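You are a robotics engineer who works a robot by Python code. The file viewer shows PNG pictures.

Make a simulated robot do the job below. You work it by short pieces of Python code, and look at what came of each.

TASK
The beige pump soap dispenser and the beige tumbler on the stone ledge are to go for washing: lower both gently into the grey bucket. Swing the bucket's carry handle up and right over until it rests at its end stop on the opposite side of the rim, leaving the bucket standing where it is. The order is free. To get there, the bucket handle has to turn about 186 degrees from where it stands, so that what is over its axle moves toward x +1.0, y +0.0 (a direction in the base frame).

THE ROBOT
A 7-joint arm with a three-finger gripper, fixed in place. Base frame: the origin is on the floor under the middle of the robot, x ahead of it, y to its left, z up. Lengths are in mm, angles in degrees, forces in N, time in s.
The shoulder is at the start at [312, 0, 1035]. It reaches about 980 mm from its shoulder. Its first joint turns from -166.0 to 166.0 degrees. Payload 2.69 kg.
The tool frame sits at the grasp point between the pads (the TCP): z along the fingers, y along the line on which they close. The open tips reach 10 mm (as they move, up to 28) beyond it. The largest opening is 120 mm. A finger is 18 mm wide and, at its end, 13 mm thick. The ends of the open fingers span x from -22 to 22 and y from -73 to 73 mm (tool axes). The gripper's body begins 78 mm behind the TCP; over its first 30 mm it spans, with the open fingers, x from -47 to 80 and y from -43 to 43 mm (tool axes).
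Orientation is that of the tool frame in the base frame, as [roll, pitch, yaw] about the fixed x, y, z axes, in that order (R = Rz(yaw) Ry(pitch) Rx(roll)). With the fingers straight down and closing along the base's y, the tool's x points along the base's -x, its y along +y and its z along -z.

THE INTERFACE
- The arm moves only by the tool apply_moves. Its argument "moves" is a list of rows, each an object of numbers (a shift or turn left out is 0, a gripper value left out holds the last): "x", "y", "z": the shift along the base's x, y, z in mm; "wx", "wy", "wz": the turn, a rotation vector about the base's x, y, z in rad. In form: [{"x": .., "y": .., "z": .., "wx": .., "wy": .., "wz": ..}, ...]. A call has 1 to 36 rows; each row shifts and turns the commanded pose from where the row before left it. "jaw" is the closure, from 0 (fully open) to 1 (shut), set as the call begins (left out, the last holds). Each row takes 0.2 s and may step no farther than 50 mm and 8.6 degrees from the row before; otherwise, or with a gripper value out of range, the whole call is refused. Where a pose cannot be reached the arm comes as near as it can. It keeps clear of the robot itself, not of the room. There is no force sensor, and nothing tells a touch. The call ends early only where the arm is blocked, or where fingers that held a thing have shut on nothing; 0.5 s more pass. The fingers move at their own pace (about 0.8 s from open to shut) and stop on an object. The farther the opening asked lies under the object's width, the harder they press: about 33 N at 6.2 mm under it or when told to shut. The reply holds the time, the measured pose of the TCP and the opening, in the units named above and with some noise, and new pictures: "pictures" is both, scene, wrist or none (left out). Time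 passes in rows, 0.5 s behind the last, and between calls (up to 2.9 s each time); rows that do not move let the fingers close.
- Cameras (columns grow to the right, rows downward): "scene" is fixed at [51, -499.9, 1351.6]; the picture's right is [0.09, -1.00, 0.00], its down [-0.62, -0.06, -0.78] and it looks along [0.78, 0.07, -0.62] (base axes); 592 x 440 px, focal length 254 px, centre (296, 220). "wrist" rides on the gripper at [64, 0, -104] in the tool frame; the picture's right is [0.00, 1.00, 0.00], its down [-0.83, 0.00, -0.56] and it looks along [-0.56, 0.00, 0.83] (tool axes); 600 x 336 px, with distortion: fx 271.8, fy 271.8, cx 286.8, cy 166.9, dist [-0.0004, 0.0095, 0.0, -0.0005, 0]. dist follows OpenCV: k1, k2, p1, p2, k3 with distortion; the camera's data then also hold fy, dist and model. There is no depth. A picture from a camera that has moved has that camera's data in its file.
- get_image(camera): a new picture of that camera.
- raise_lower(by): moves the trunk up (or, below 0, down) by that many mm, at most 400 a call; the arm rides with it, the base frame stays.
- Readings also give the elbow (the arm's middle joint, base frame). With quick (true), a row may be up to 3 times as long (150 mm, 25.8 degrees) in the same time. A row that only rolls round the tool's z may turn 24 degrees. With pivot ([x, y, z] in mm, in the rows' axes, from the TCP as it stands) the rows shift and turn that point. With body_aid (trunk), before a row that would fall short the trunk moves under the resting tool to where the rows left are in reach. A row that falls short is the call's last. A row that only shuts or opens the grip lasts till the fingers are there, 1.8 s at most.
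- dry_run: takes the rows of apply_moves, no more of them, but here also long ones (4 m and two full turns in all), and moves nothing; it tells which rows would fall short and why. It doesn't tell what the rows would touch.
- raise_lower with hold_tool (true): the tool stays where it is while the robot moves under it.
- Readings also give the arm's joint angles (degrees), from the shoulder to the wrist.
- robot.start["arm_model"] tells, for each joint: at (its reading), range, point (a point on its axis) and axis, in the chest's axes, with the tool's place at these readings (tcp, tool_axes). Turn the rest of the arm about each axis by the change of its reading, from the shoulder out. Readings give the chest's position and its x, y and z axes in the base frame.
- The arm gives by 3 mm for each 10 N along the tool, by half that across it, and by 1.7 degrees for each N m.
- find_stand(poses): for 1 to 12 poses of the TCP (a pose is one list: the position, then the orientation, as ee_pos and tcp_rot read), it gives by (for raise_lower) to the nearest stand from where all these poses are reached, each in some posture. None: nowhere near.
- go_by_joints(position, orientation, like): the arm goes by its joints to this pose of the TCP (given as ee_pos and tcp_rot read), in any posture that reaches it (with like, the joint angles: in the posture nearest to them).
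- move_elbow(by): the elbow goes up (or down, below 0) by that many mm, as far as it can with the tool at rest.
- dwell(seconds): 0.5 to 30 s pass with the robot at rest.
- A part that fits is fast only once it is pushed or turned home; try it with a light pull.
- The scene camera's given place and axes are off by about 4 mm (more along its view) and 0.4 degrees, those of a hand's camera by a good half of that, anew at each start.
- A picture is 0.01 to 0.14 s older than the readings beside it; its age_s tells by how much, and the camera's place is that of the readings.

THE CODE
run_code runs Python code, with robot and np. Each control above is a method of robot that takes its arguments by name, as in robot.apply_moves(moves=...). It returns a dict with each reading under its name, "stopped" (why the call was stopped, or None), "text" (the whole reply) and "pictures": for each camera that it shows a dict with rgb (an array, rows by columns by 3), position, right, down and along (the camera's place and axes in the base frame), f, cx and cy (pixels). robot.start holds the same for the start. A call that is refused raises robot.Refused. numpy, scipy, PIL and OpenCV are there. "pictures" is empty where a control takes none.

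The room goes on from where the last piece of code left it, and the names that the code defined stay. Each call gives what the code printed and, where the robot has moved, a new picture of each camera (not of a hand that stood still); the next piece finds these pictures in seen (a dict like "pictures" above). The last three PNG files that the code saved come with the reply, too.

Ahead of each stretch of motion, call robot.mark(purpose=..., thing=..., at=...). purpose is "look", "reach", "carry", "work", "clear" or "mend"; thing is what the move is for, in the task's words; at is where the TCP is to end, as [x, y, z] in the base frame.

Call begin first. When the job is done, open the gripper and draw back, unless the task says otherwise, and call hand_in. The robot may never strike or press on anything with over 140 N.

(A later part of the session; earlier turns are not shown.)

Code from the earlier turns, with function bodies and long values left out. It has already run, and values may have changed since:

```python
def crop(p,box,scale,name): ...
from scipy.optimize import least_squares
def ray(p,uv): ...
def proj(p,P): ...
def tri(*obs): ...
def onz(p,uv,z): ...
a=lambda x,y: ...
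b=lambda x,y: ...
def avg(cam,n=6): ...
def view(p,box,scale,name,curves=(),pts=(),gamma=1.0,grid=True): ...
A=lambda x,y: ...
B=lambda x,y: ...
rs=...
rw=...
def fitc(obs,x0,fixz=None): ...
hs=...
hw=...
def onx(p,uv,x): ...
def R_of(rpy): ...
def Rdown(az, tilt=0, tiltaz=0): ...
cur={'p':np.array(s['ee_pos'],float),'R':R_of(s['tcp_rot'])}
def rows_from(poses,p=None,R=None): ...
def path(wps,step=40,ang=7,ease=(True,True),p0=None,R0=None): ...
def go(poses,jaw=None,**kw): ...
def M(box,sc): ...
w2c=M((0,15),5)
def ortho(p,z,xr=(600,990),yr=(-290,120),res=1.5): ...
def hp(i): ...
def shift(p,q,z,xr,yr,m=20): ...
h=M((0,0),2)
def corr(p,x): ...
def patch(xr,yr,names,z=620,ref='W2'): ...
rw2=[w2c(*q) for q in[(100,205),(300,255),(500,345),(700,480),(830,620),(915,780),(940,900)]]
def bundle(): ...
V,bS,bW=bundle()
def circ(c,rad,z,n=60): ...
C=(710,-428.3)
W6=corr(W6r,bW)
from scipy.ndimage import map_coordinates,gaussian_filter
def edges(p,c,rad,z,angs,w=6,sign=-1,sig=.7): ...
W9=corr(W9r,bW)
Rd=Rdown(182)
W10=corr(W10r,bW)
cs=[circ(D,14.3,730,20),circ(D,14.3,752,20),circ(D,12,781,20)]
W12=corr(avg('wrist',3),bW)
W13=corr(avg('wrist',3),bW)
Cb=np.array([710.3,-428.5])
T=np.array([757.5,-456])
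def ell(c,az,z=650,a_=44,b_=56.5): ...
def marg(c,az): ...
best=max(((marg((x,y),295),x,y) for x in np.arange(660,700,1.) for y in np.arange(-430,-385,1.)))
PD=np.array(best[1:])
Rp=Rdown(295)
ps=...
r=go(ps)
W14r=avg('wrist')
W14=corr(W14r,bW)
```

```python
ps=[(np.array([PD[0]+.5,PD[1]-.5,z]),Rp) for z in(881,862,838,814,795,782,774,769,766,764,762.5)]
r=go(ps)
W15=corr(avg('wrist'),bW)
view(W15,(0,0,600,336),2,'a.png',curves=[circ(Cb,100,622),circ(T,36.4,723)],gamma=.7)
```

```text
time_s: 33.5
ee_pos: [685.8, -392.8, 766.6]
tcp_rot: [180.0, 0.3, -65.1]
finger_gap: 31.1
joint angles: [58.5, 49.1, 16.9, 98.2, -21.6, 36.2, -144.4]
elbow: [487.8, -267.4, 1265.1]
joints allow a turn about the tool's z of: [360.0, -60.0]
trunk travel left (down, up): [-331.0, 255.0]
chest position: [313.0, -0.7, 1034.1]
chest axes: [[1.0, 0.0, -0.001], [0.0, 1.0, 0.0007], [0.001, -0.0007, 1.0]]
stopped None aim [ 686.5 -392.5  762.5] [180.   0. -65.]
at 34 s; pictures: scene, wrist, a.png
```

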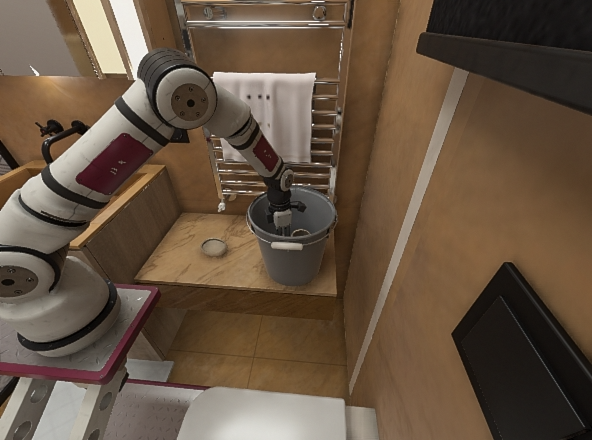

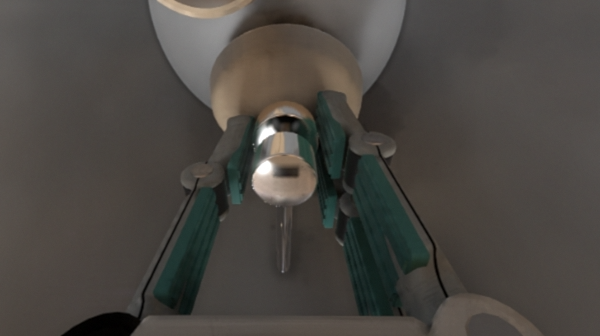

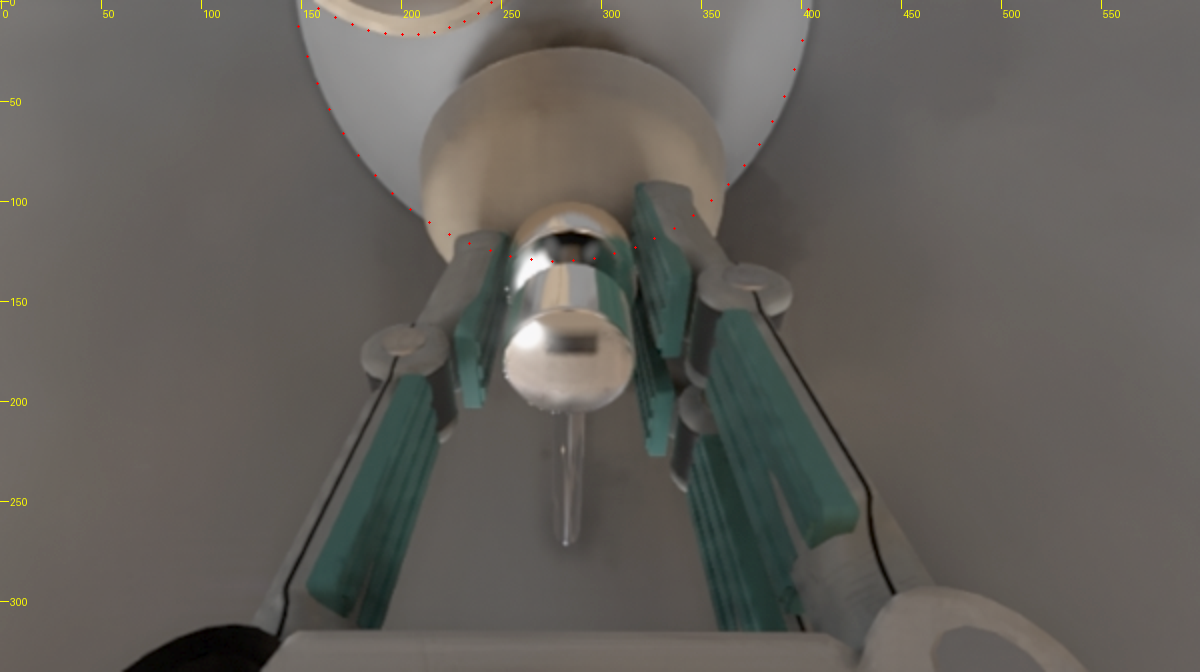

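```python
print('pivot',tri((V['W2'],w2c(981,762)),(V['W1'],B(950,645))),onx(V['W2'],w2c(981,762),710))
# grip as a cylinder: fit its axis to the silhouette edges in three views
def col_edges(p,u,v0,v1):
    g=gaussian_filter(p['rgb'].astype(float)[:,:,2],.5);vv=np.arange(v0,v1,.05);x=np.gradient(map_coordinates(g,[vv,np.full_like(vv,u)],order=3))
    return [(u,vv[x.argmax()]),(u,vv[x.argmin()])]
obs=[(V['S'],e) for u in(275,281,292,298) for e in col_edges(V['S'],u,239,252)]+[(V['W1'],e) for u in(202,212,230,240) for e in col_edges(V['W1'],u,138,156)]+[(V['W2'],e) for u in(5,20,30,50) for e in col_edges(V['W2'],u,24,53)]
def res(x):
    P=np.array([x[0],-428.5,x[1]]);a_=np.array([x[2],1,0]);out=[]
    for p,uv in obs:
        o,d=ray(p,uv);n=np.cross(d,a_);n/=np.linalg.norm(n);out.append(abs((P-o)@n)-x[3])
    return out
so=least_squares(res,[565,853,0,10]);print(so.x,np.round(so.fun,1))
hw2=[w2c(*q) for q in[(400,183),(500,225),(640,312),(755,405),(850,505),(925,612),(968,712)]]
print('wire',fitc([(V['S'],hs),(V['W1'],hw),(V['W2'],hw2)],[700,-430,125,855]))
print('rim',fitc([(V['S'],rs),(V['W1'],rw),(V['W2'],rw2)],[700,-430,125,855]))
view(W10,(0,80,200,336),4,'a.png',gamma=.8)
view(V['S'],(260,225,315,265),18,'b.png',gamma=.7)
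```

```text
pivot (array([ 711.2, -283.2,  858.6]), [0.8, 0.8]) [ 710.  -282.4  861.7]
[5.63439953e+02 8.57678910e+02 9.25832617e-03 9.14741598e+00] [-0.7  0.6  0.2  0.7  0.   0.6  0.4 -0.5 -0.1  0.5  0.1  1.2  0.6  1.2
  0.2  0.4 -0.2 -1.4 -0.2 -1.9 -0.6 -0.4 -1.2  0.4]
wire (array([ 708.1, -428.2,  144. ,  857. ]), array([ 0.9, -0. , -1.8, -0. , -0.4,  0.9,  0.9, -1.5, -0.8,  1.1,  0.1,
       -0.3, -1.8, -2.4, -1. ,  0.3, -0.5, -0.5, -0.3,  0.2,  1.9,  2.2,
        1.2,  0.6,  0.4,  0.6,  0.2]))
rim (array([ 709.8, -428.1,  136.6,  878.2]), array([-0.1,  1.3,  1.2,  0.5, -1.6, -0.8,  1.1,  0.6, -0.3,  0.4,  0.2,
        1.2,  1.6, -0. , -1.8, -1.4,  0.2,  0.5, -0.2,  0.1, -0.2, -0.6,
        0.2, -0.6, -0.2,  0.2, -0.4, -0.9, -0. , -0.1, -0.4,  0.5]))
at 34 s; pictures: a.png, b.png
```

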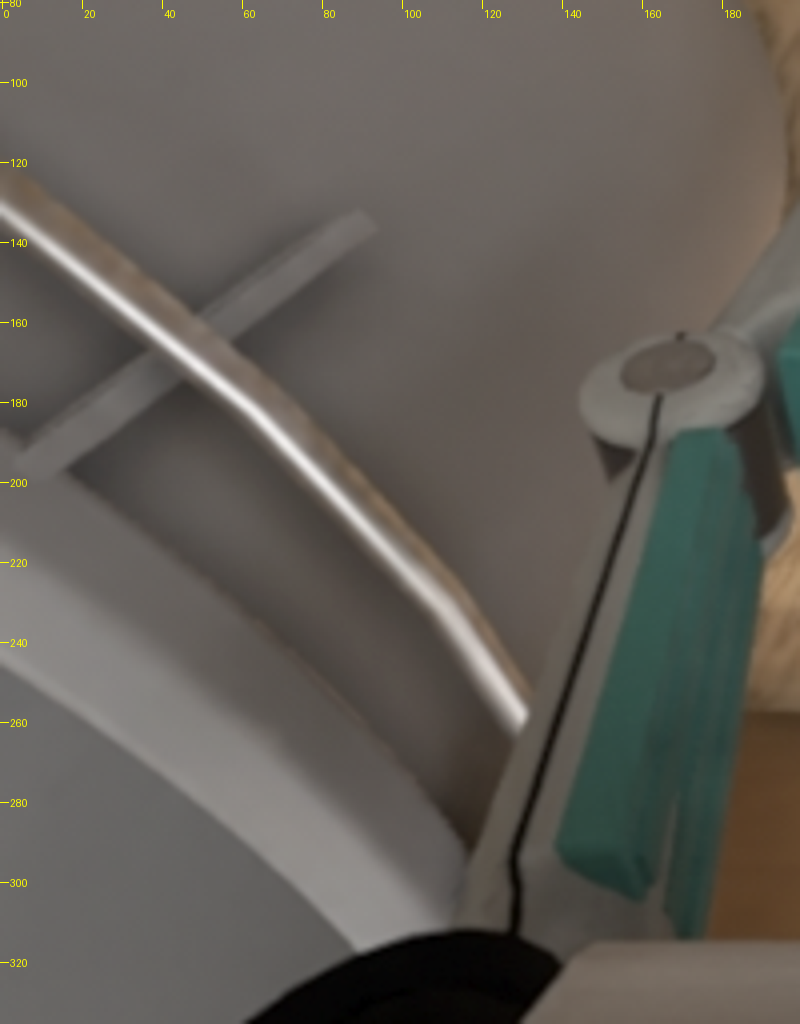

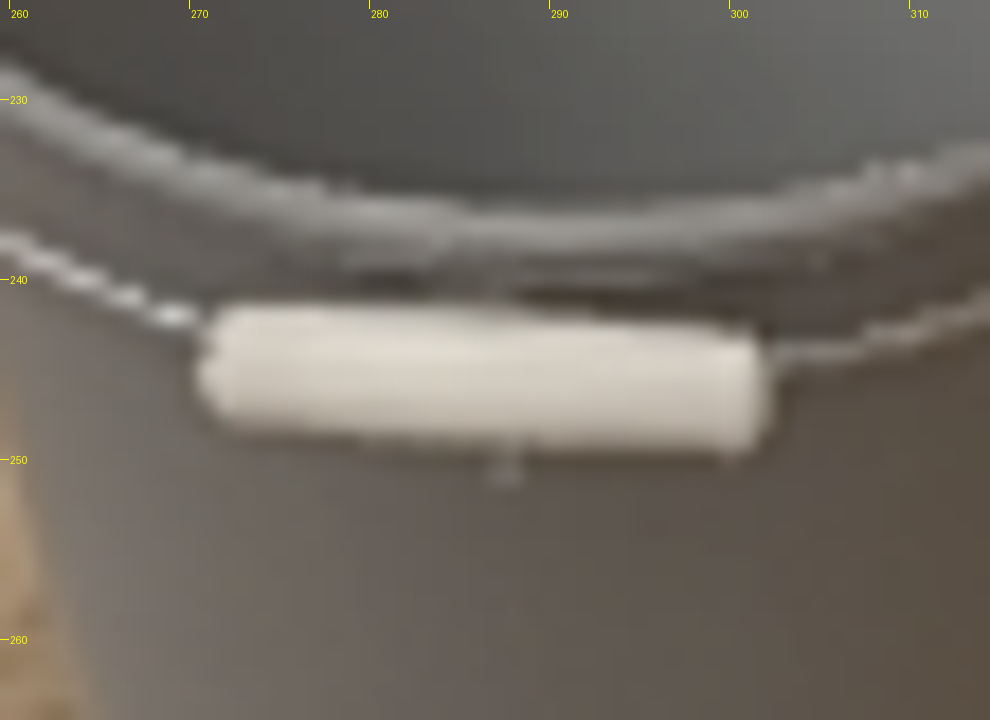

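```python
AX=np.array([710,-428.5,861.]);RH=146.5
def Gp(th): t=np.radians(th);return AX+RH*np.array([-np.cos(t),0,np.sin(t)])
def tipz(g): return min(28,-33.5+np.sqrt(62**2-(g/2+14-30)**2))
def hpose(th,al,off,depth,g):
    # off: TCP's offset from the grip's axis toward the single finger; depth: tips past the grip's axis
    a_=np.radians(al);d=np.array([np.cos(a_),0,-np.sin(a_)]);n=np.array([np.sin(a_),0,np.cos(a_)])
    return Gp(th)+n*off-d*(tipz(g)-depth),Rdown(270,90-al,0)
def handpts(g):
    P=[];tz=tipz(g)
    for sg,xs in((1,(-22,-10,0,10,22)),(-1,(-9,0,9))):
        for x in xs:
            for z in np.linspace(tz,tz-45,10):
                for y in(0,6,13):P.append([x,sg*(g/2+y),z])
            P.append([x,sg*(g/2+22),tz-52])
    for x in(-47,0,40):
        for y in(-46,0,46):
            for z in(-78,-140):P.append([x,y,z])
    P+=[[88,0,-118],[75,0,-97]]+[[50*np.cos(t),50*np.sin(t),z] for t in np.arange(0,6.28,.52) for z in(-180,-235)]
    return np.array(P,float)
rim=np.r_[circ(Cb,137.5,878,360),circ(Cb,138,866,360)]
def clr(p,R,g,th):
    P=R.apply(handpts(g))+p;G=Gp(th);q=P-G;q[:,1]=np.maximum(abs(q[:,1])-45,0)
    return round(np.linalg.norm(P[:,None]-rim[None],axis=2).min(),1),round(np.linalg.norm(q,axis=1).min()-9,1),round(P[:,0].max())
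pre=hpose(-1.6,40,12,-30,52)
ps_out=[(cur['p'],cur['R'])]*2+path([([*PD,850],Rp),([660,-405,950],Rdown(285,12,0)),([565,-426,960],Rdown(273,38,0)),pre],step=38,ang=7)
print(len(ps_out));print([clr(p,R,52,-1.6)[:2] for p,R in ps_out])
sw=[hpose(-1.6,40,12,10,52),hpose(15,44,17,10,52),hpose(45,56,17,20,52),hpose(90,74,0,20,26),hpose(130,85,0,20,26),hpose(150,83,0,20,26)]
print(robot.dry_run(moves=rows_from(ps_out+sw))['text'])
for th,g,(p,R) in zip((-1.6,15,45,90,130,150),(52,52,52,26,26,26),sw):print(th,p.round(),clr(p,R,g,th))
```

```text
16
[(np.float64(41.6), np.float64(56.1)), (np.float64(41.6), np.float64(56.1)), (np.float64(36.5), np.float64(54.2)), (np.float64(33.3), np.float64(57.4)), (np.float64(48.4), np.float64(60.8)), (np.float64(52.1), np.float64(67.5)), (np.float64(53.9), np.float64(66.6)), (np.float64(55.7), np.float64(72.5)), (np.float64(54.0), np.float64(70.6)), (np.float64(45.6), np.float64(61.6)), (np.float64(38.0), np.float64(52.8)), (np.float64(37.4), np.float64(48.4)), (np.float64(42.6), np.float64(49.1)), (np.float64(35.2), np.float64(34.4)), (np.float64(37.1), np.float64(25.0)), (np.float64(28.4), np.float64(24.1))]
every row is in reach
-1.6 [ 558. -428.  877.] (np.float64(15.7), np.float64(5.0), 604)
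15 [ 568. -428.  923.] (np.float64(8.2), np.float64(0.0), 615)
45 [ 616. -428.  980.] (np.float64(62.7), np.float64(-0.0), 664)
90 [ 708. -428. 1015.] (np.float64(149.3), np.float64(4.0), 741)
130 [ 803. -428.  981.] (np.float64(79.1), np.float64(4.0), 842)
150 [ 836. -428.  942.] (np.float64(38.2), np.float64(4.0), 872)
at 34 s; pictures: scene, wrist
```

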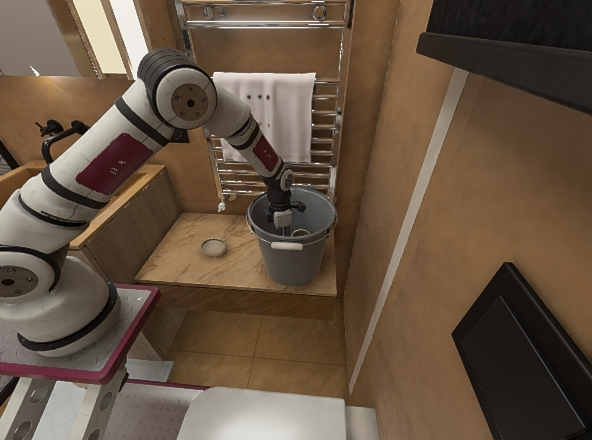

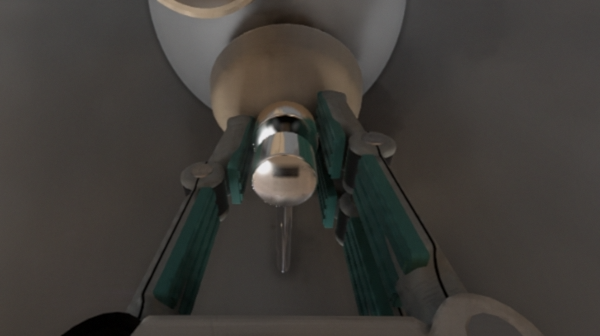

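```python
robot.mark(purpose='clear',thing='beige pump soap dispenser',at=[686,-392,865])
p1=cur['p']+[0,0,3]
ps=[(cur['p']+[0,0,2],Rp),(p1,Rp)]+path([([*PD,865],Rp)],p0=p1,step=34)
r=go(ps,jaw=1-52/120)
W16=corr(avg('wrist'),bW)
view(W16,(0,0,600,336),2,'a.png',curves=[circ(Cb,100,622),circ(T,36.4,723),circ(PD,12,786,20),circ(Cb,136.6,878)],gamma=.7)
```

```text
time_s: 35.3
ee_pos: [684.3, -393.9, 866.6]
tcp_rot: [180.0, -0.2, -65.1]
finger_gap: 51.6
joint angles: [61.4, 38.9, 21.0, 98.1, -18.4, 46.2, -146.8]
elbow: [454.0, -234.2, 1318.3]
joints allow a turn about the tool's z of: [360.0, -60.0]
trunk travel left (down, up): [-331.0, 255.0]
chest position: [313.1, -0.7, 1034.1]
chest axes: [[1.0, 0.0, -0.001], [0.0, 1.0, 0.0006], [0.001, -0.0006, 1.0]]
stopped None aim [ 686. -392.  865.] [180.   0. -65.]
at 35 s; pictures: scene, wrist, a.png
```

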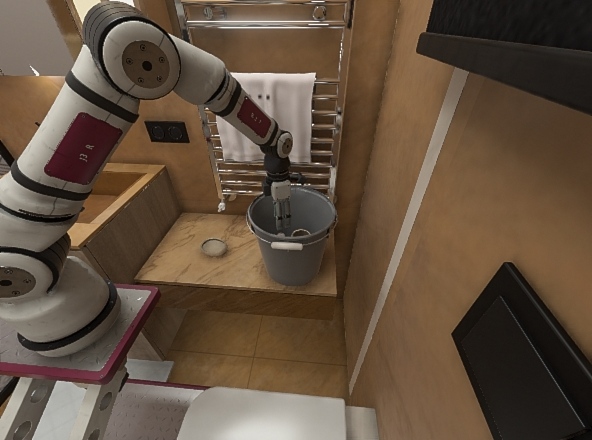

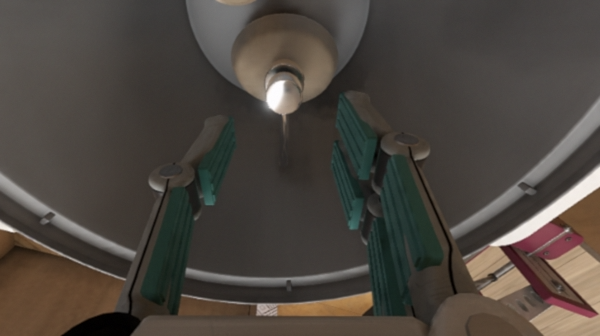

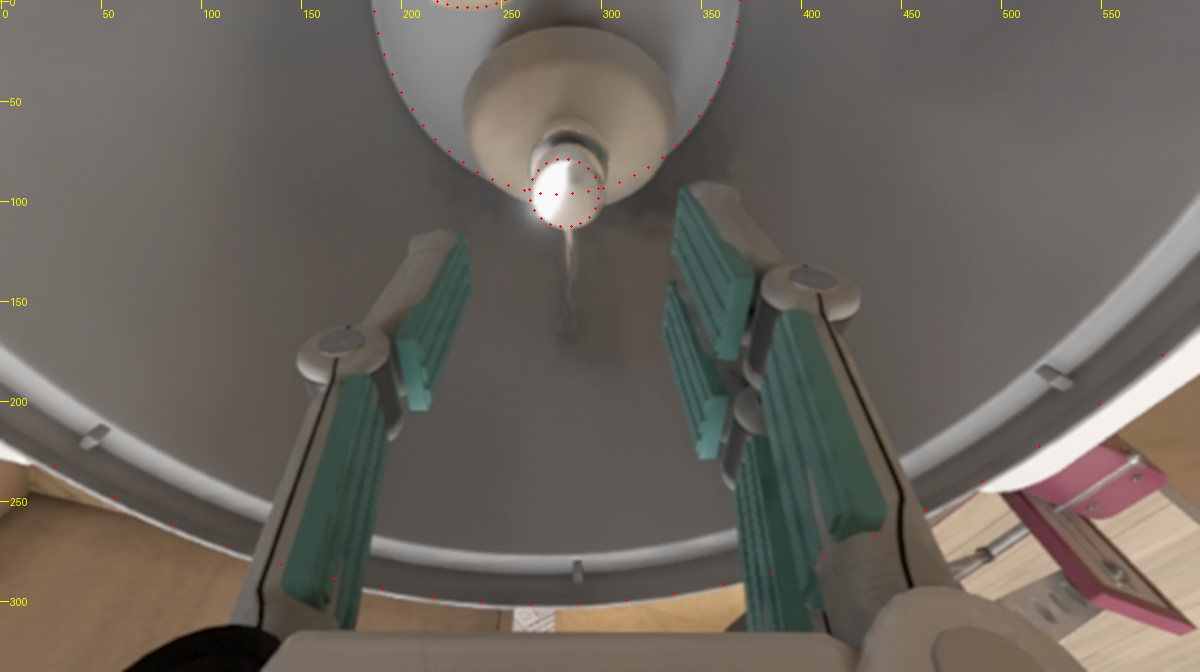

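```python
robot.mark(purpose='reach',thing="bucket's carry handle",at=[558,-428,877])
ps=path([([662,-404,950],Rdown(285,12,0)),([565,-426,960],Rdown(273,38,0)),pre],step=38,ang=7)
print([tuple(map(float,clr(p,R,52,-1.6)[:2])) for p,R in ps])
r=go(ps)
W17=corr(avg('wrist'),bW);S17=corr(avg('scene'),bS)
def gripcurves(G,rad=9):
    t=np.linspace(0,2*np.pi,24,endpoint=False)
    return [np.c_[G[0]+rad*np.cos(t),np.full(24,G[1]+y),G[2]+rad*np.sin(t)] for y in(-40,0,40)]
view(W17,(0,0,600,336),2,'a.png',curves=gripcurves(Gp(-1.6))+[circ(Cb,136.6,878,120)],gamma=.8)
view(S17,(200,160,350,300),7,'b.png',gamma=.8)
```

```text
[(55.5, 67.8), (55.1, 67.0), (56.7, 73.6), (56.1, 73.0), (47.4, 63.5), (38.8, 53.8), (37.1, 48.6), (42.4, 49.1), (35.5, 34.8), (37.0, 25.1), (28.4, 24.1)]
time_s: 37.9
ee_pos: [524.6, -427.3, 905.6]
tcp_rot: [-130.0, -0.3, -89.9]
finger_gap: 51.6
joint angles: [137.0, 58.8, 70.4, 122.1, -10.6, 22.7, -165.5]
elbow: [86.7, -258.3, 1226.1]
joints allow a turn about the tool's z of: [360.0, -60.0]
trunk travel left (down, up): [-331.0, 255.0]
chest position: [312.9, -0.7, 1033.7]
chest axes: [[1.0, 0.0001, -0.0006], [-0.0001, 1.0, 0.0008], [0.0006, -0.0008, 1.0]]
stopped None aim [ 527.1 -428.5  903.2] [-130.    0.  -90.]
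at 38 s; pictures: scene, wrist, a.png, b.png
```

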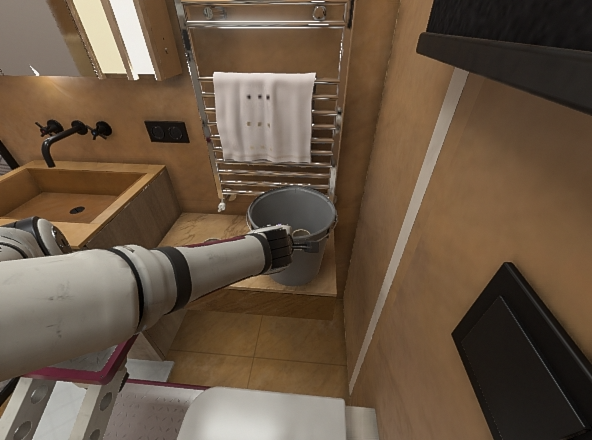

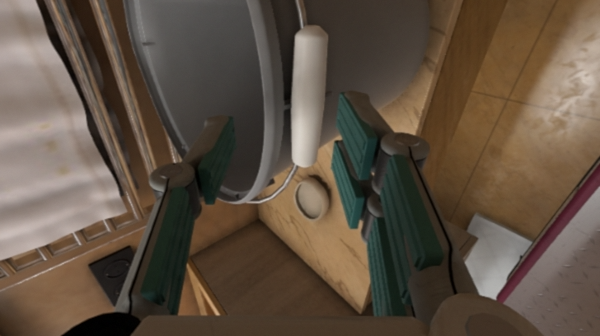

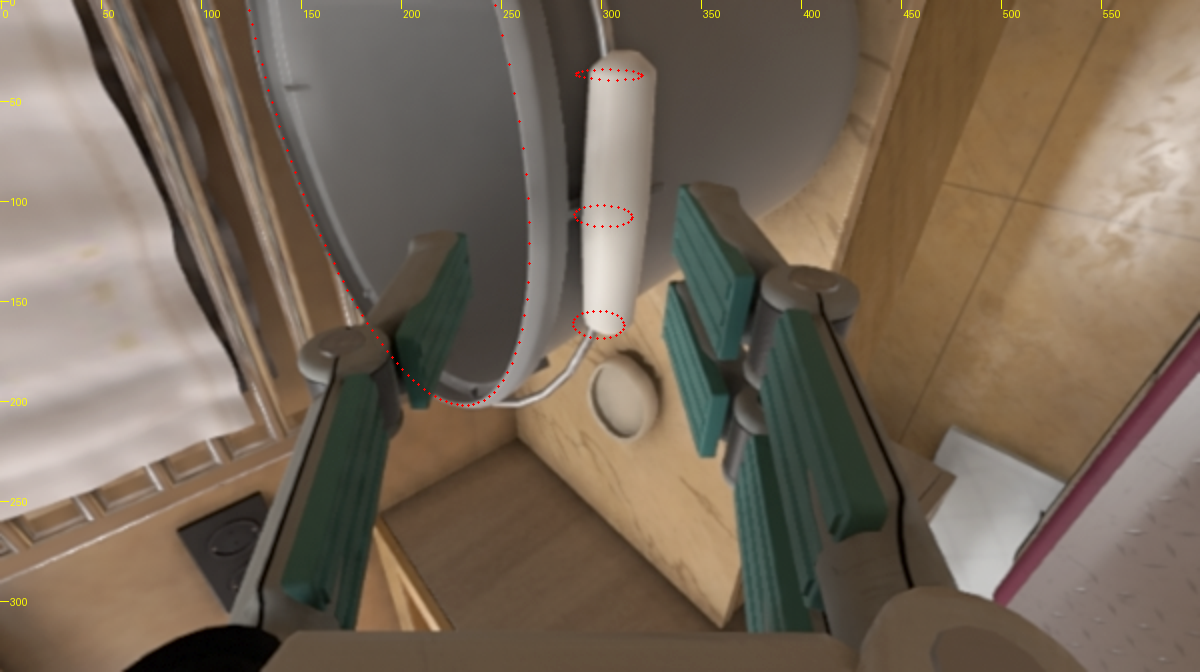

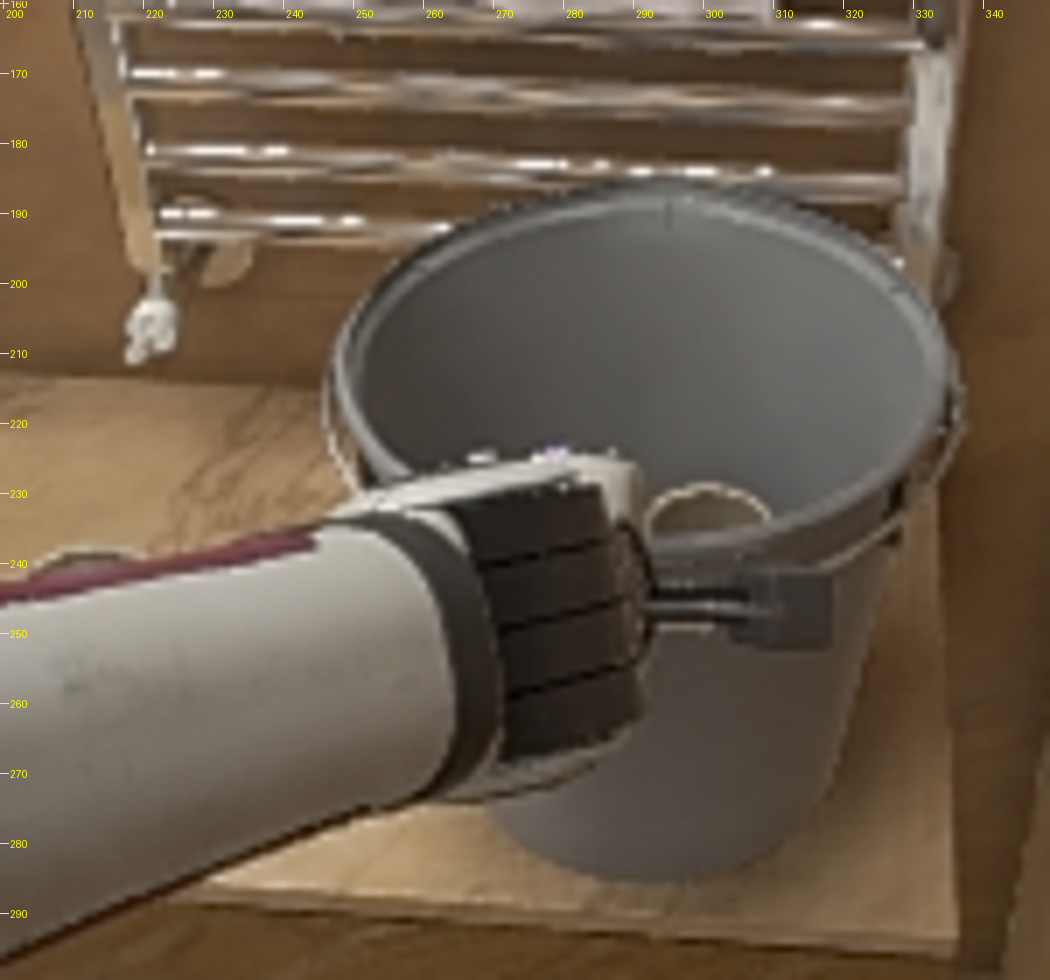

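```python
def row_edges(p,v,u0,u1):
    g=gaussian_filter(p['rgb'].astype(float)[:,:,2],.5);uu=np.arange(u0,u1,.05);x=np.gradient(map_coordinates(g,[np.full_like(uu,v),uu],order=3))
    return [(uu[x.argmax()],v),(uu[x.argmin()],v)]
obs0=list(obs)
obs=obs0+[(W17,e) for v in(50,70,85,110,125) for e in row_edges(W17,v,286,333)]
so=least_squares(res,[565,853,0,10]);print(so.x,np.round(so.fun,1))
print('ends',onz(W17,h(622,50),so.x[1]),onz(W17,h(605,336),so.x[1]))
print('pivot',tri((V['W2'],w2c(981,762)),(W17,h(463,405))))
print('spout rib',tri((W9,h(643,460)),(W17,h(288,87))))
print('towel L',tri((V['W1'],(360,309)),(W17,h(252,425)),(V['S'],(222,159))))
view(W17,(190,0,380,220),5,'a.png',curves=gripcurves([so.x[0],-428.5,so.x[1]],9.7)+[circ(Cb,137.5,877,120),circ(Cb,137.5,865,120)],gamma=.8)
```

```text
[5.64140888e+02 8.54431811e+02 2.05764511e-02 9.40769507e+00] [ 0.6 -1.2  1.7 -1.2  1.8 -1.6  2.3 -2.8 -1.7  1.6 -1.3  2.1 -0.5  1.8
 -0.7  0.9 -0.1 -1.7  0.  -2.4 -0.3 -0.9 -0.7 -0.3 -1.8  1.5 -1.6  2.1
 -1.5  2.7 -1.2  3.1 -1.7  2.8]
ends [ 561.8 -474.5  854.4] [ 562.7 -382.9  854.4]
pivot (array([ 694.9, -273. ,  862.4]), [13.5, 13.5])
spout rib (array([ 847.8, -428.9,  866.2]), [0.3, 0.3])
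towel L (array([ 892. , -159.7,  953.9]), [1.1, 1.4, 2.4])
at 38 s; pictures: a.png
```

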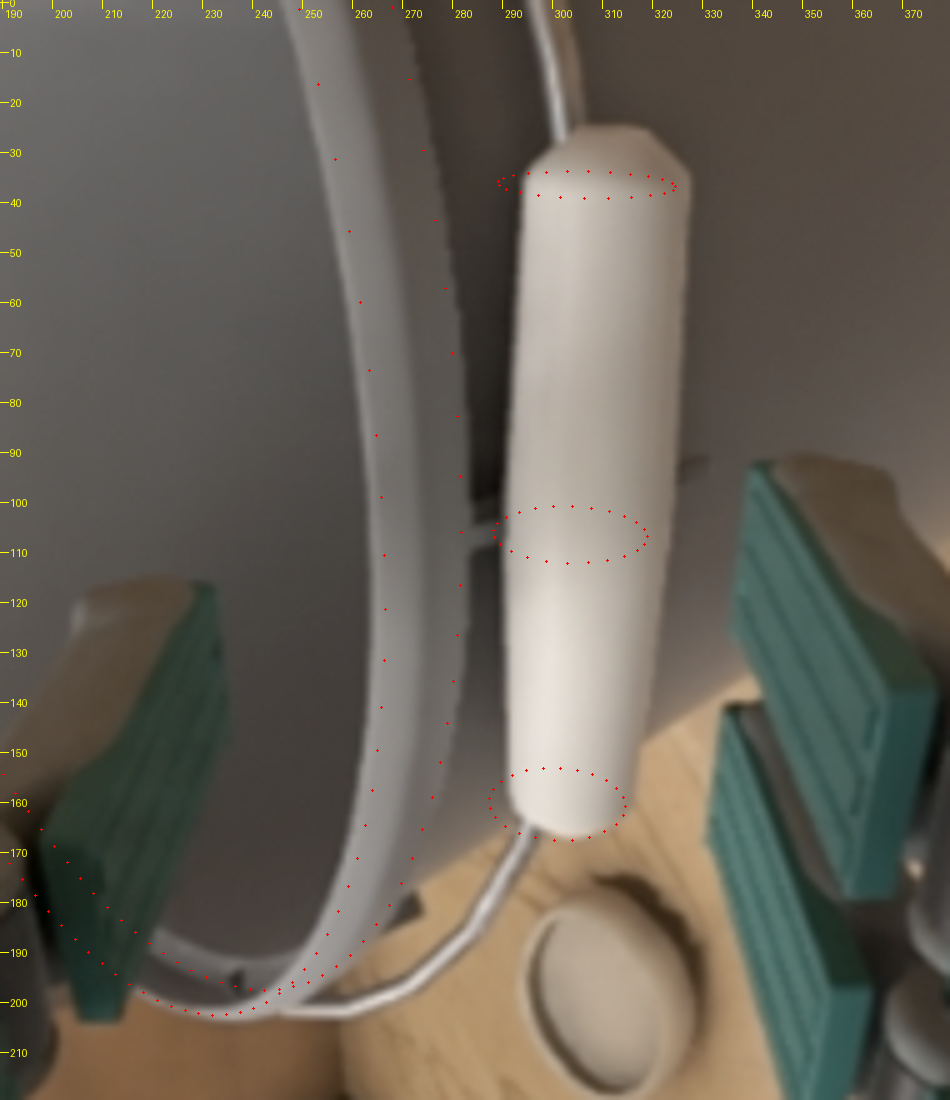

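```python
RH=147.8
tg=hpose(-3,40,10,11.5,52);print(tg[0],clr(*tg,52,-3))
r=go(path([tg],step=18))
W18=corr(avg('wrist'),bW)
view(W18,(170,0,400,260),4,'a.png',curves=gripcurves(Gp(-3),9.7)+[circ(Cb,137.5,877,120),circ(Cb,137.5,865,120)],gamma=.8)
def intool(r,P): return R_of(r['tcp_rot']).inv().apply(np.array(P)-r['ee_pos']).round(1)
print(intool(r,Gp(-3)))
```

```text
[ 556.42952404 -428.5         871.33078644] (np.float64(10.2), np.float64(7.1), 603)
time_s: 39.2
ee_pos: [553.7, -429.3, 873.2]
tcp_rot: [-130.3, -0.3, -89.9]
finger_gap: 51.6
joint angles: [131.9, 63.7, 68.6, 121.1, -22.3, 18.7, -155.3]
elbow: [98.9, -287.6, 1195.1]
joints allow a turn about the tool's z of: [360.0, -60.0]
trunk travel left (down, up): [-331.0, 255.0]
chest position: [312.9, -0.8, 1033.8]
chest axes: [[1.0, 0.0, -0.0006], [0.0, 1.0, 0.0008], [0.0006, -0.0008, 1.0]]
stopped None aim [ 556.4 -428.5  871.3] [-130.    0.  -90.]
[-0.9  9.6 19.5]
at 39 s; pictures: scene, wrist, a.png
```

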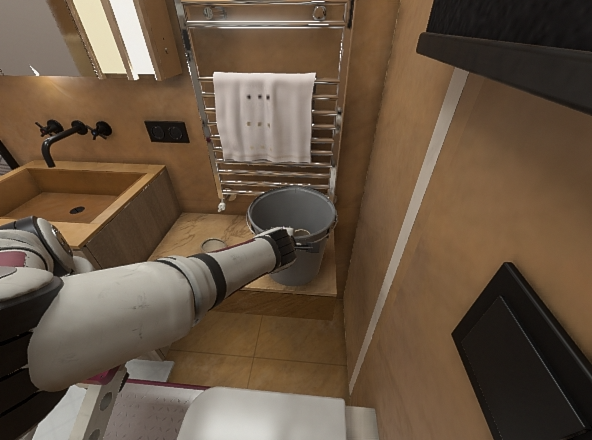

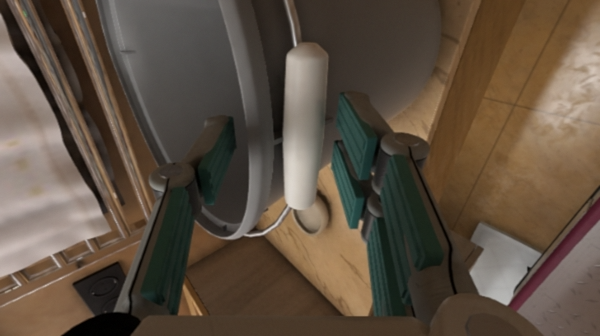

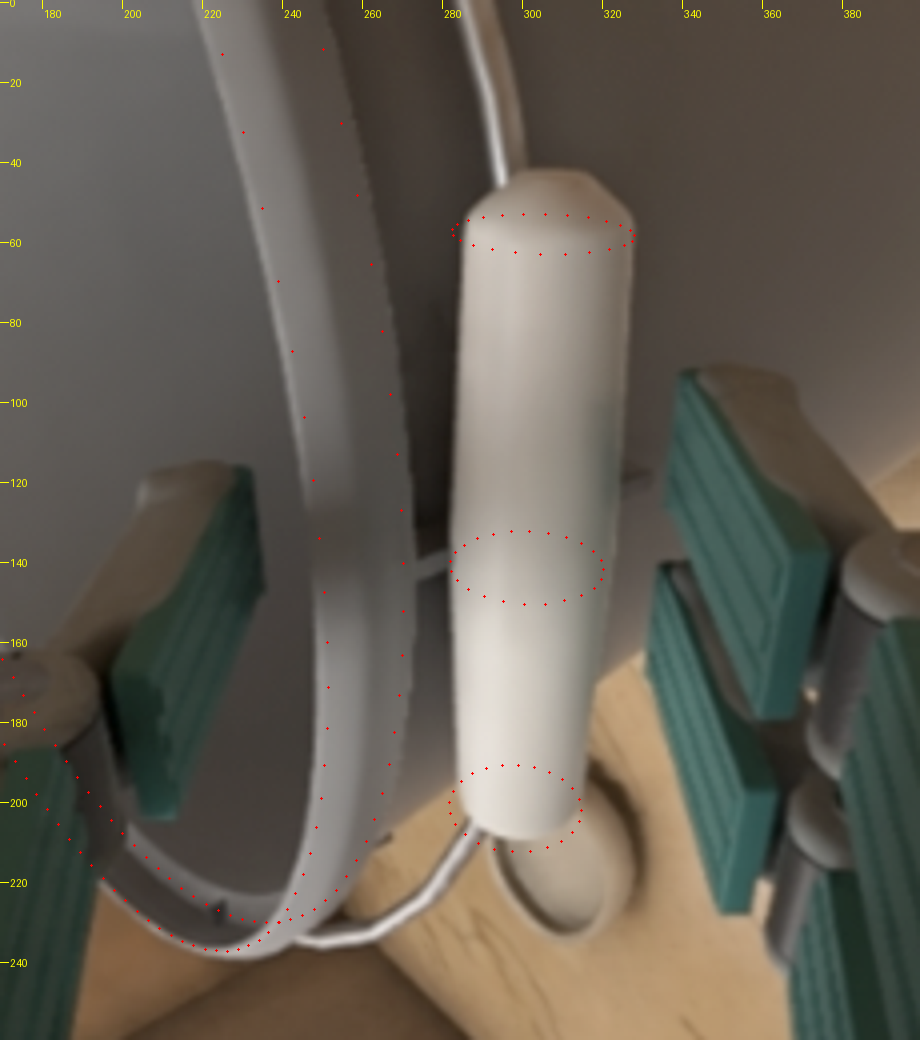

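```python
robot.mark(purpose='work',thing="bucket's carry handle",at=[836,-428,942])
ps=[hpose(*q,52) for q in[(-3,40.5,15,12.5),(1,42,15.5,12.5),(7,44,15.5,12.5),(14,46.5,15.5,13),(22,49.5,15.5,15.5),(30,52.5,15.5,19),(37,55,15.5,21),(42,57,15.5,21)]]
print([tuple(map(float,clr(p,R,52,0)[:1])) for p,R in ps],robot.dry_run(moves=rows_from(ps))['text'])
r=go(ps)
W19=corr(avg('wrist'),bW)
view(W19,(100,0,420,280),4,'a.png',curves=gripcurves(Gp(42),9.7)+[circ(Cb,137.5,877,120)],gamma=.8)
print(intool(r,Gp(42)))
```

```text
[(15.2,), (19.1,), (8.0,), (5.3,), (13.7,), (27.5,), (42.5,), (54.3,)] every row is in reach
time_s: 41.1
ee_pos: [608.8, -428.7, 973.7]
tcp_rot: [-147.2, -0.3, -90.0]
finger_gap: 51.6
joint angles: [118.4, 40.7, 69.3, 112.0, -17.1, 33.6, -138.4]
elbow: [215.1, -250.9, 1323.3]
joints allow a turn about the tool's z of: [360.0, -70.0]
trunk travel left (down, up): [-331.0, 255.0]
chest position: [313.0, -0.8, 1033.7]
chest axes: [[1.0, -0.0001, -0.0008], [0.0001, 1.0, 0.0007], [0.0008, -0.0007, 1.0]]
stopped None aim [ 609.5 -428.5  973.9] [-147.    0.  -90.]
[-0.3 14.7  6.9]
at 41 s; pictures: scene, wrist, a.png
```

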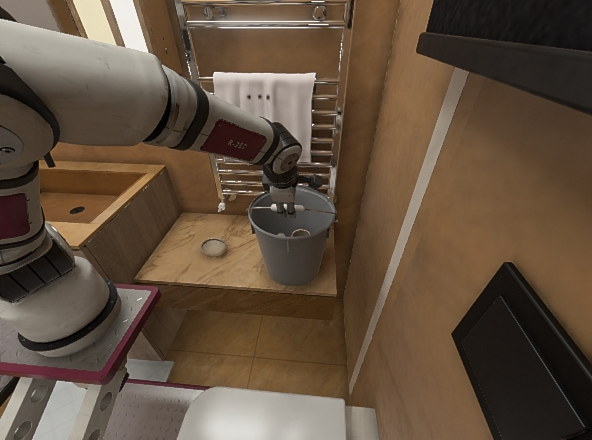

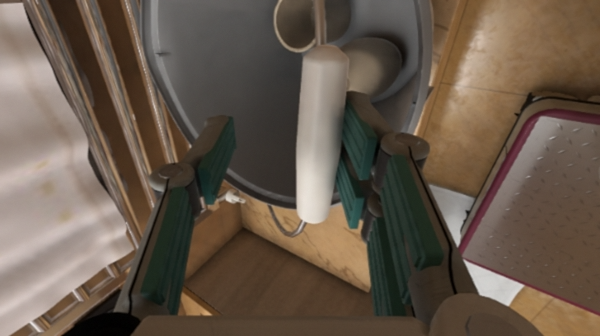

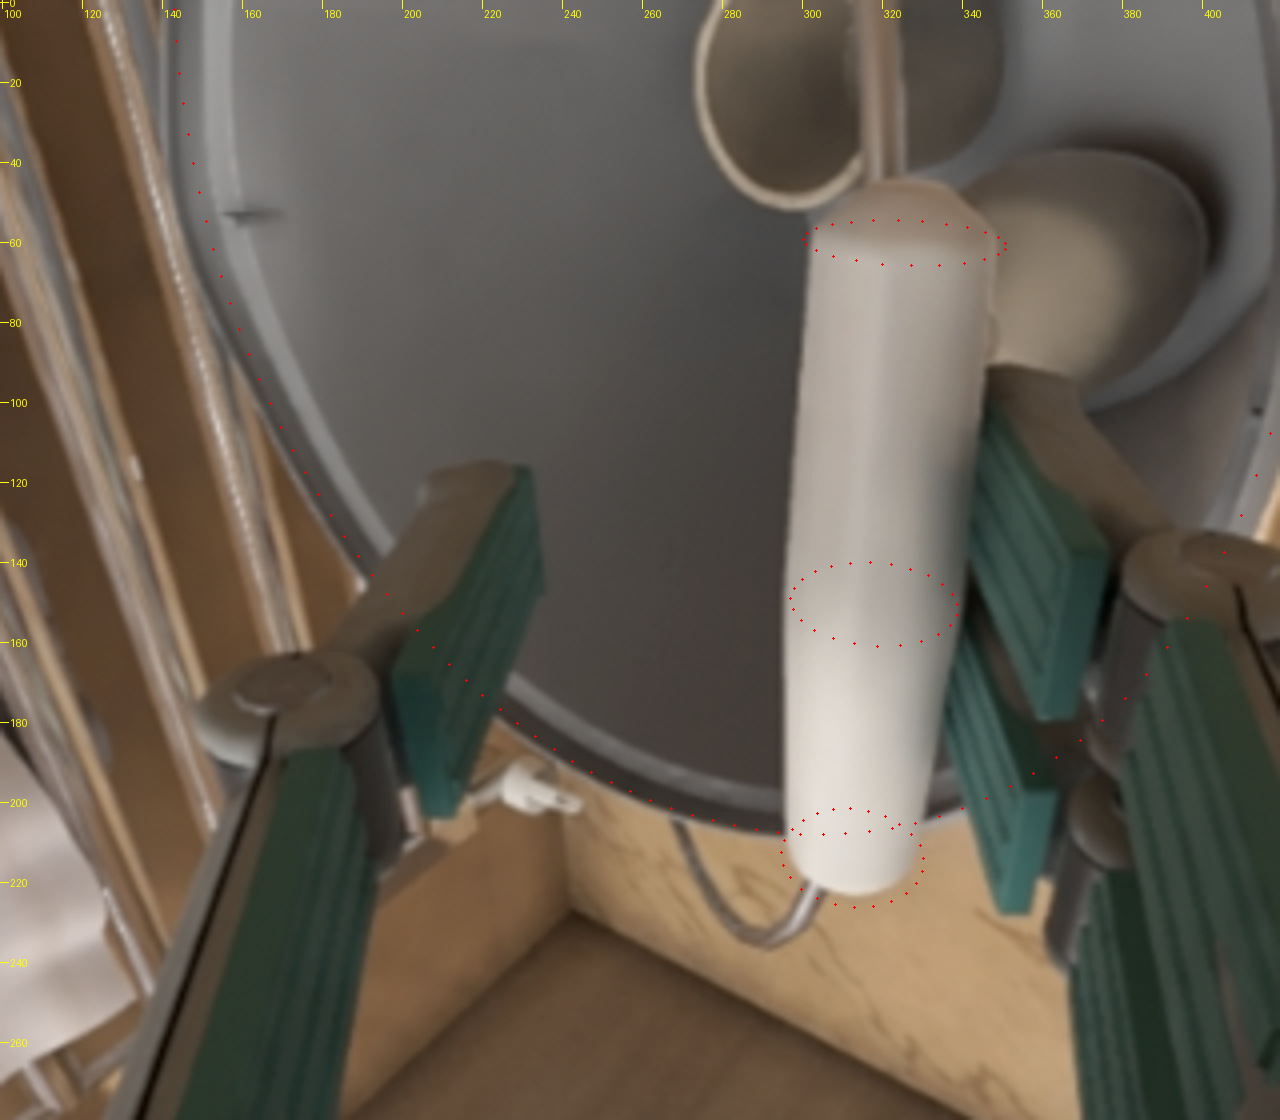

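```python
ps=[hpose(*q,26) for q in[(46,58.5,10,21),(53,61,4,21),(62,64,2,21),(72,67.5,2,21),(82,71,2,21),(92,74.5,1,21),(102,78,0,21),(112,81,0,21),(120,83.5,0,21),(126,85,0,21),(130,86,0,21)]]
print([clr(p,R,26,0)[2] for p,R in ps],robot.dry_run(moves=rows_from(ps))['text'])
r=go(ps,jaw=1-26/120)
W20=corr(avg('wrist'),bW);S20=corr(avg('scene'),bS)
view(W20,(100,0,420,280),4,'a.png',curves=gripcurves(Gp(130),9.7)+[circ(Cb,137.5,877,120)],gamma=.8)
view(S20,(220,100,360,300),5,'b.png',curves=[circ(Cb,136.6,878,60),circ(Cb,101,619,60)],gamma=.8)
print(intool(r,Gp(130)))
```

```text
[649, 657, 675, 698, 723, 747, 771, 798, 820, 835, 845] every row is in reach
time_s: 44.3
ee_pos: [803.9, -427.8, 981.6]
tcp_rot: [-176.0, 0.1, -89.7]
finger_gap: 26.3
joint angles: [64.1, 49.8, 44.8, 65.6, -31.9, 73.2, -113.6]
elbow: [477.7, -274.2, 1266.3]
joints allow a turn about the tool's z of: [320.0, -70.0]
trunk travel left (down, up): [-331.0, 255.0]
chest position: [313.4, -0.8, 1033.6]
chest axes: [[1.0, 0.0001, -0.0011], [-0.0001, 1.0, 0.0008], [0.0011, -0.0008, 1.0]]
stopped None aim [ 804.5 -428.5  981.2] [-176.    0.  -90.]
[ 0.7 -0.6  7.4]
at 44 s; pictures: scene, wrist, a.png, b.png
```

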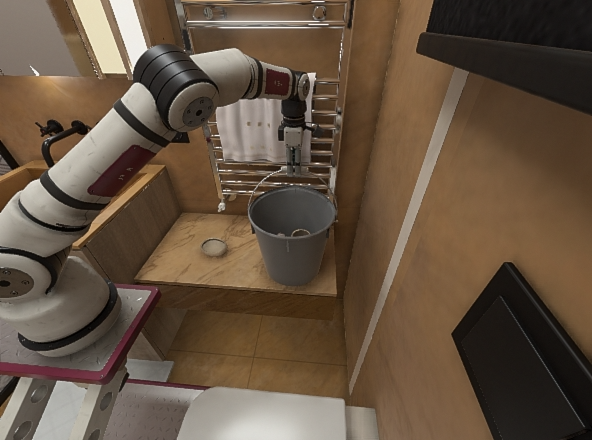

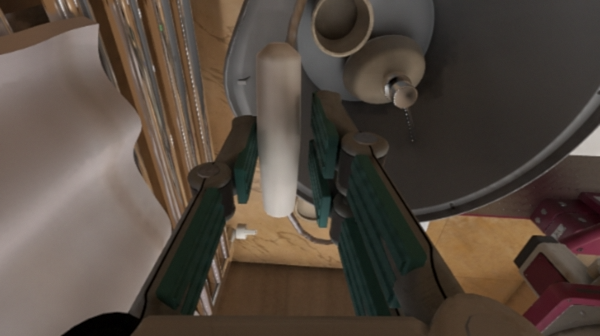

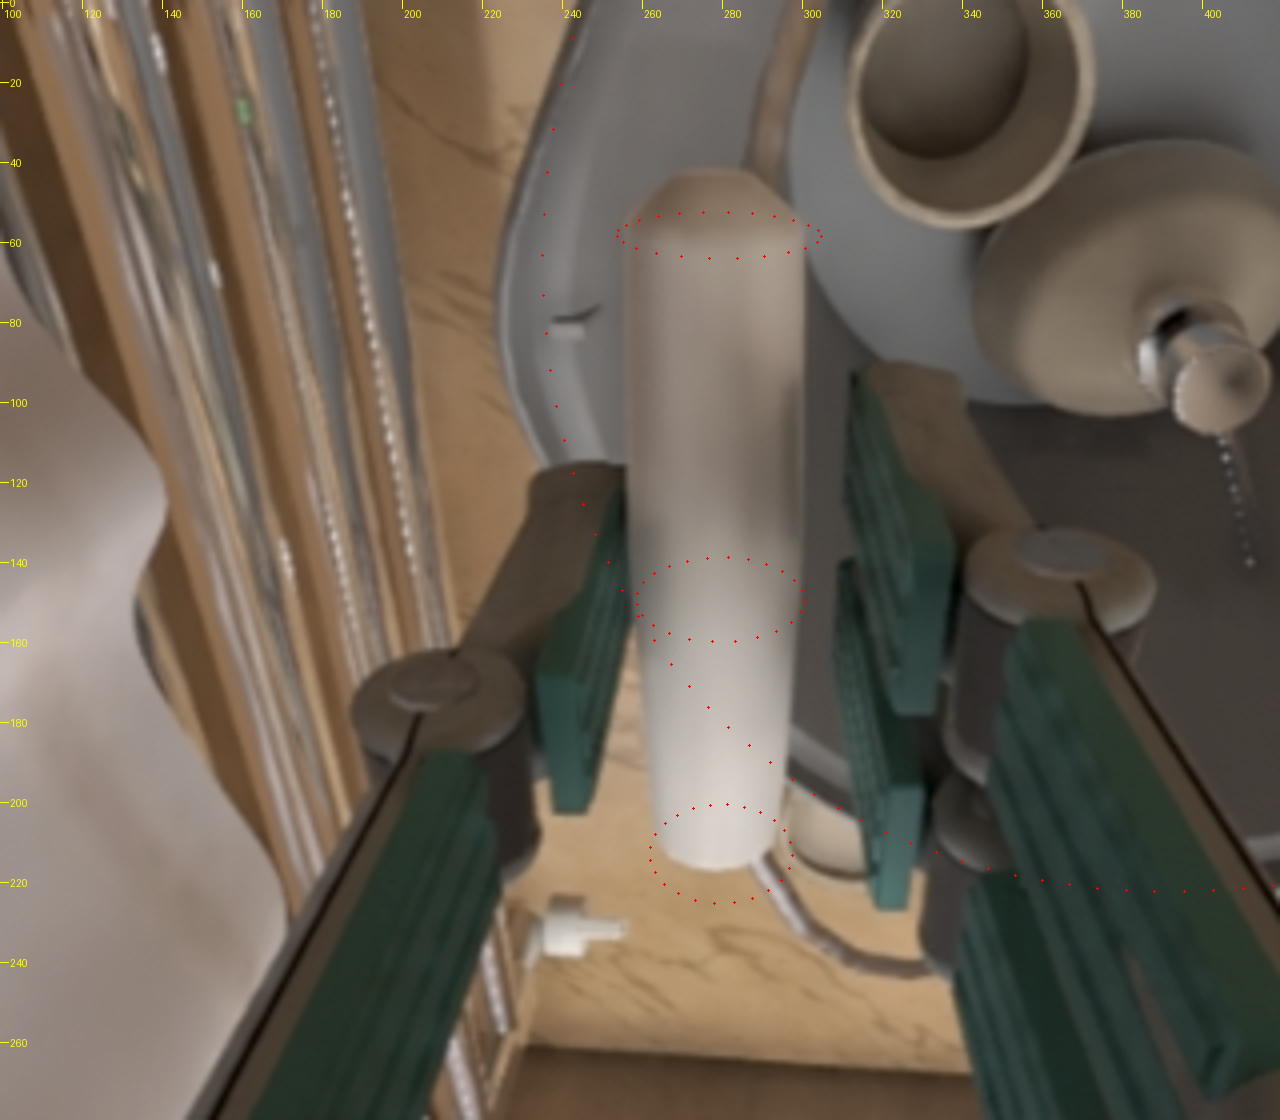

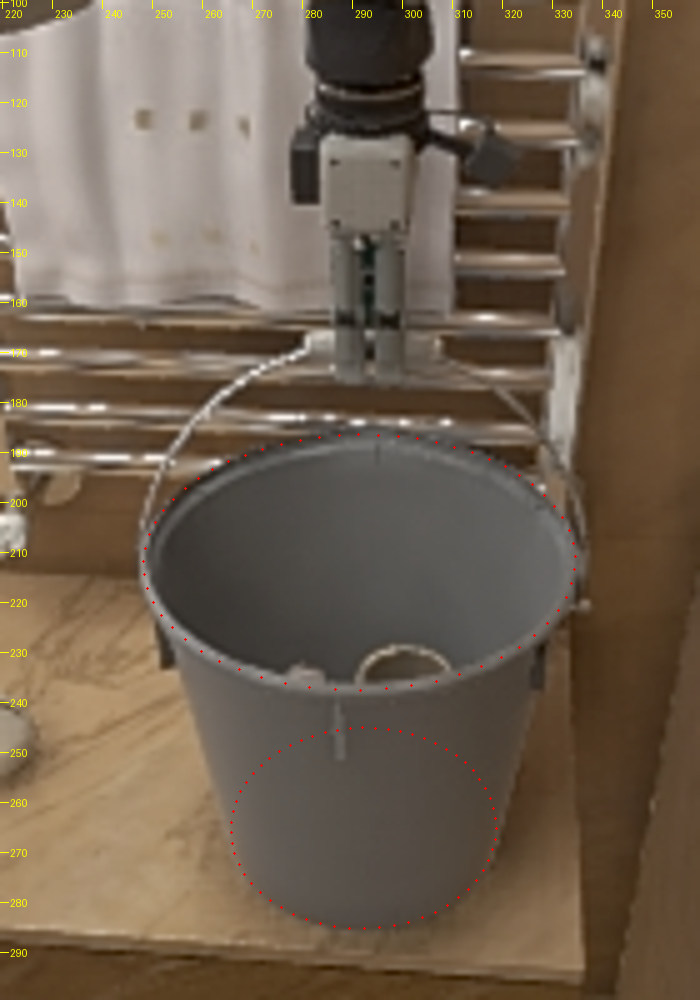

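```python
print('corner',tri((W20,(98.5,25)),(W6,h(628,507))))
for uv in[(98.5,25),(100,55),(141,122),(134,150),(171,222)]:print(onz(W20,uv,955))
print('spout',onz(W20,(223.5,75),877))
for q in[(140,84,0,22),(150,82,0,22),(158,80,0,22),(163,79,0,19),(165,79,0,15)]:
    p,R=hpose(*q,26);P=R.apply(handpts(26))+p
    print(q,p.round(1),clr(p,R,26,q[0]),P[P[:,2]>945][:,0].max().round(),P[:,2].min().round())
```

```text
corner (array([ 886.3, -475.6,  955.6]), [0.3, 0.3])
[ 886.5 -475.7  955. ]
[ 890.7 -463.2  955. ]
[ 881.1 -429.8  955. ]
[ 890.5 -412.   955. ]
[ 881.9 -355.3  955. ]
spout [ 856.9 -434.2  877. ]
(140, 84, 0, 22) [ 822.6 -428.5  962. ] (np.float64(58.2), np.float64(4.2), 860) 860.0 931.0
(150, 82, 0, 22) [ 837.2 -428.5  940.8] (np.float64(37.4), np.float64(4.2), 872) 872.0 909.0
(158, 80, 0, 22) [ 846.  -428.5  922.3] (np.float64(16.5), np.float64(4.2), 878) 878.0 890.0
(163, 79, 0, 19) [ 849.6 -428.5  913. ] (np.float64(6.4), np.float64(4.0), 880) 880.0 881.0
(165, 79, 0, 15) [ 850.3 -428.5  912. ] (np.float64(5.2), np.float64(4.0), 881) 881.0 880.0
at 44 s; pictures: none, as the robot has not moved
```

```python
qs=[(134,85,-1.5,23),(140,83.5,-3,23),(146,82,-3.5,23),(151,80.5,-3.5,23),(155,79.5,-3.5,23),(157.5,79,-3.5,23)]
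ps=[hpose(*q,26) for q in qs]
print([tuple(map(float,clr(p,R,26,0)[::2])) for p,R in ps])
r=go(ps)
W21=corr(avg('wrist'),bW);S21=corr(avg('scene'),bS)
view(W21,(100,0,420,280),4,'a.png',curves=gripcurves(Gp(157.5),9.7)+[circ(Cb,137.5,877,120)],gamma=.8)
view(S21,(220,100,360,300),5,'b.png',curves=[circ(Cb,136.6,878,60),circ(Cb,101,619,60)]+gripcurves(Gp(157.5),9.7),gamma=.8)
print(intool(r,Gp(157.5)))
```

```text
[(69.1, 850.0), (57.3, 857.0), (44.3, 863.0), (33.9, 867.0), (24.2, 871.0), (17.8, 873.0)]
time_s: 45.9
ee_pos: [841.4, -429.2, 922.3]
tcp_rot: [-168.9, -0.2, -89.7]
finger_gap: 26.3
joint angles: [64.4, 54.9, 46.2, 68.4, -34.5, 61.0, -111.4]
elbow: [479.4, -292.2, 1236.3]
joints allow a turn about the tool's z of: [320.0, -70.0]
trunk travel left (down, up): [-331.0, 255.0]
chest position: [313.5, -1.2, 1032.9]
chest axes: [[1.0, 0.0, -0.0012], [0.0, 1.0, 0.0008], [0.0012, -0.0008, 1.0]]
stopped None aim [ 842.2 -428.5  921.8] [-169.    0.  -90.]
[-0.7 -4.1  5.6]
at 46 s; pictures: scene, wrist, a.png, b.png
```

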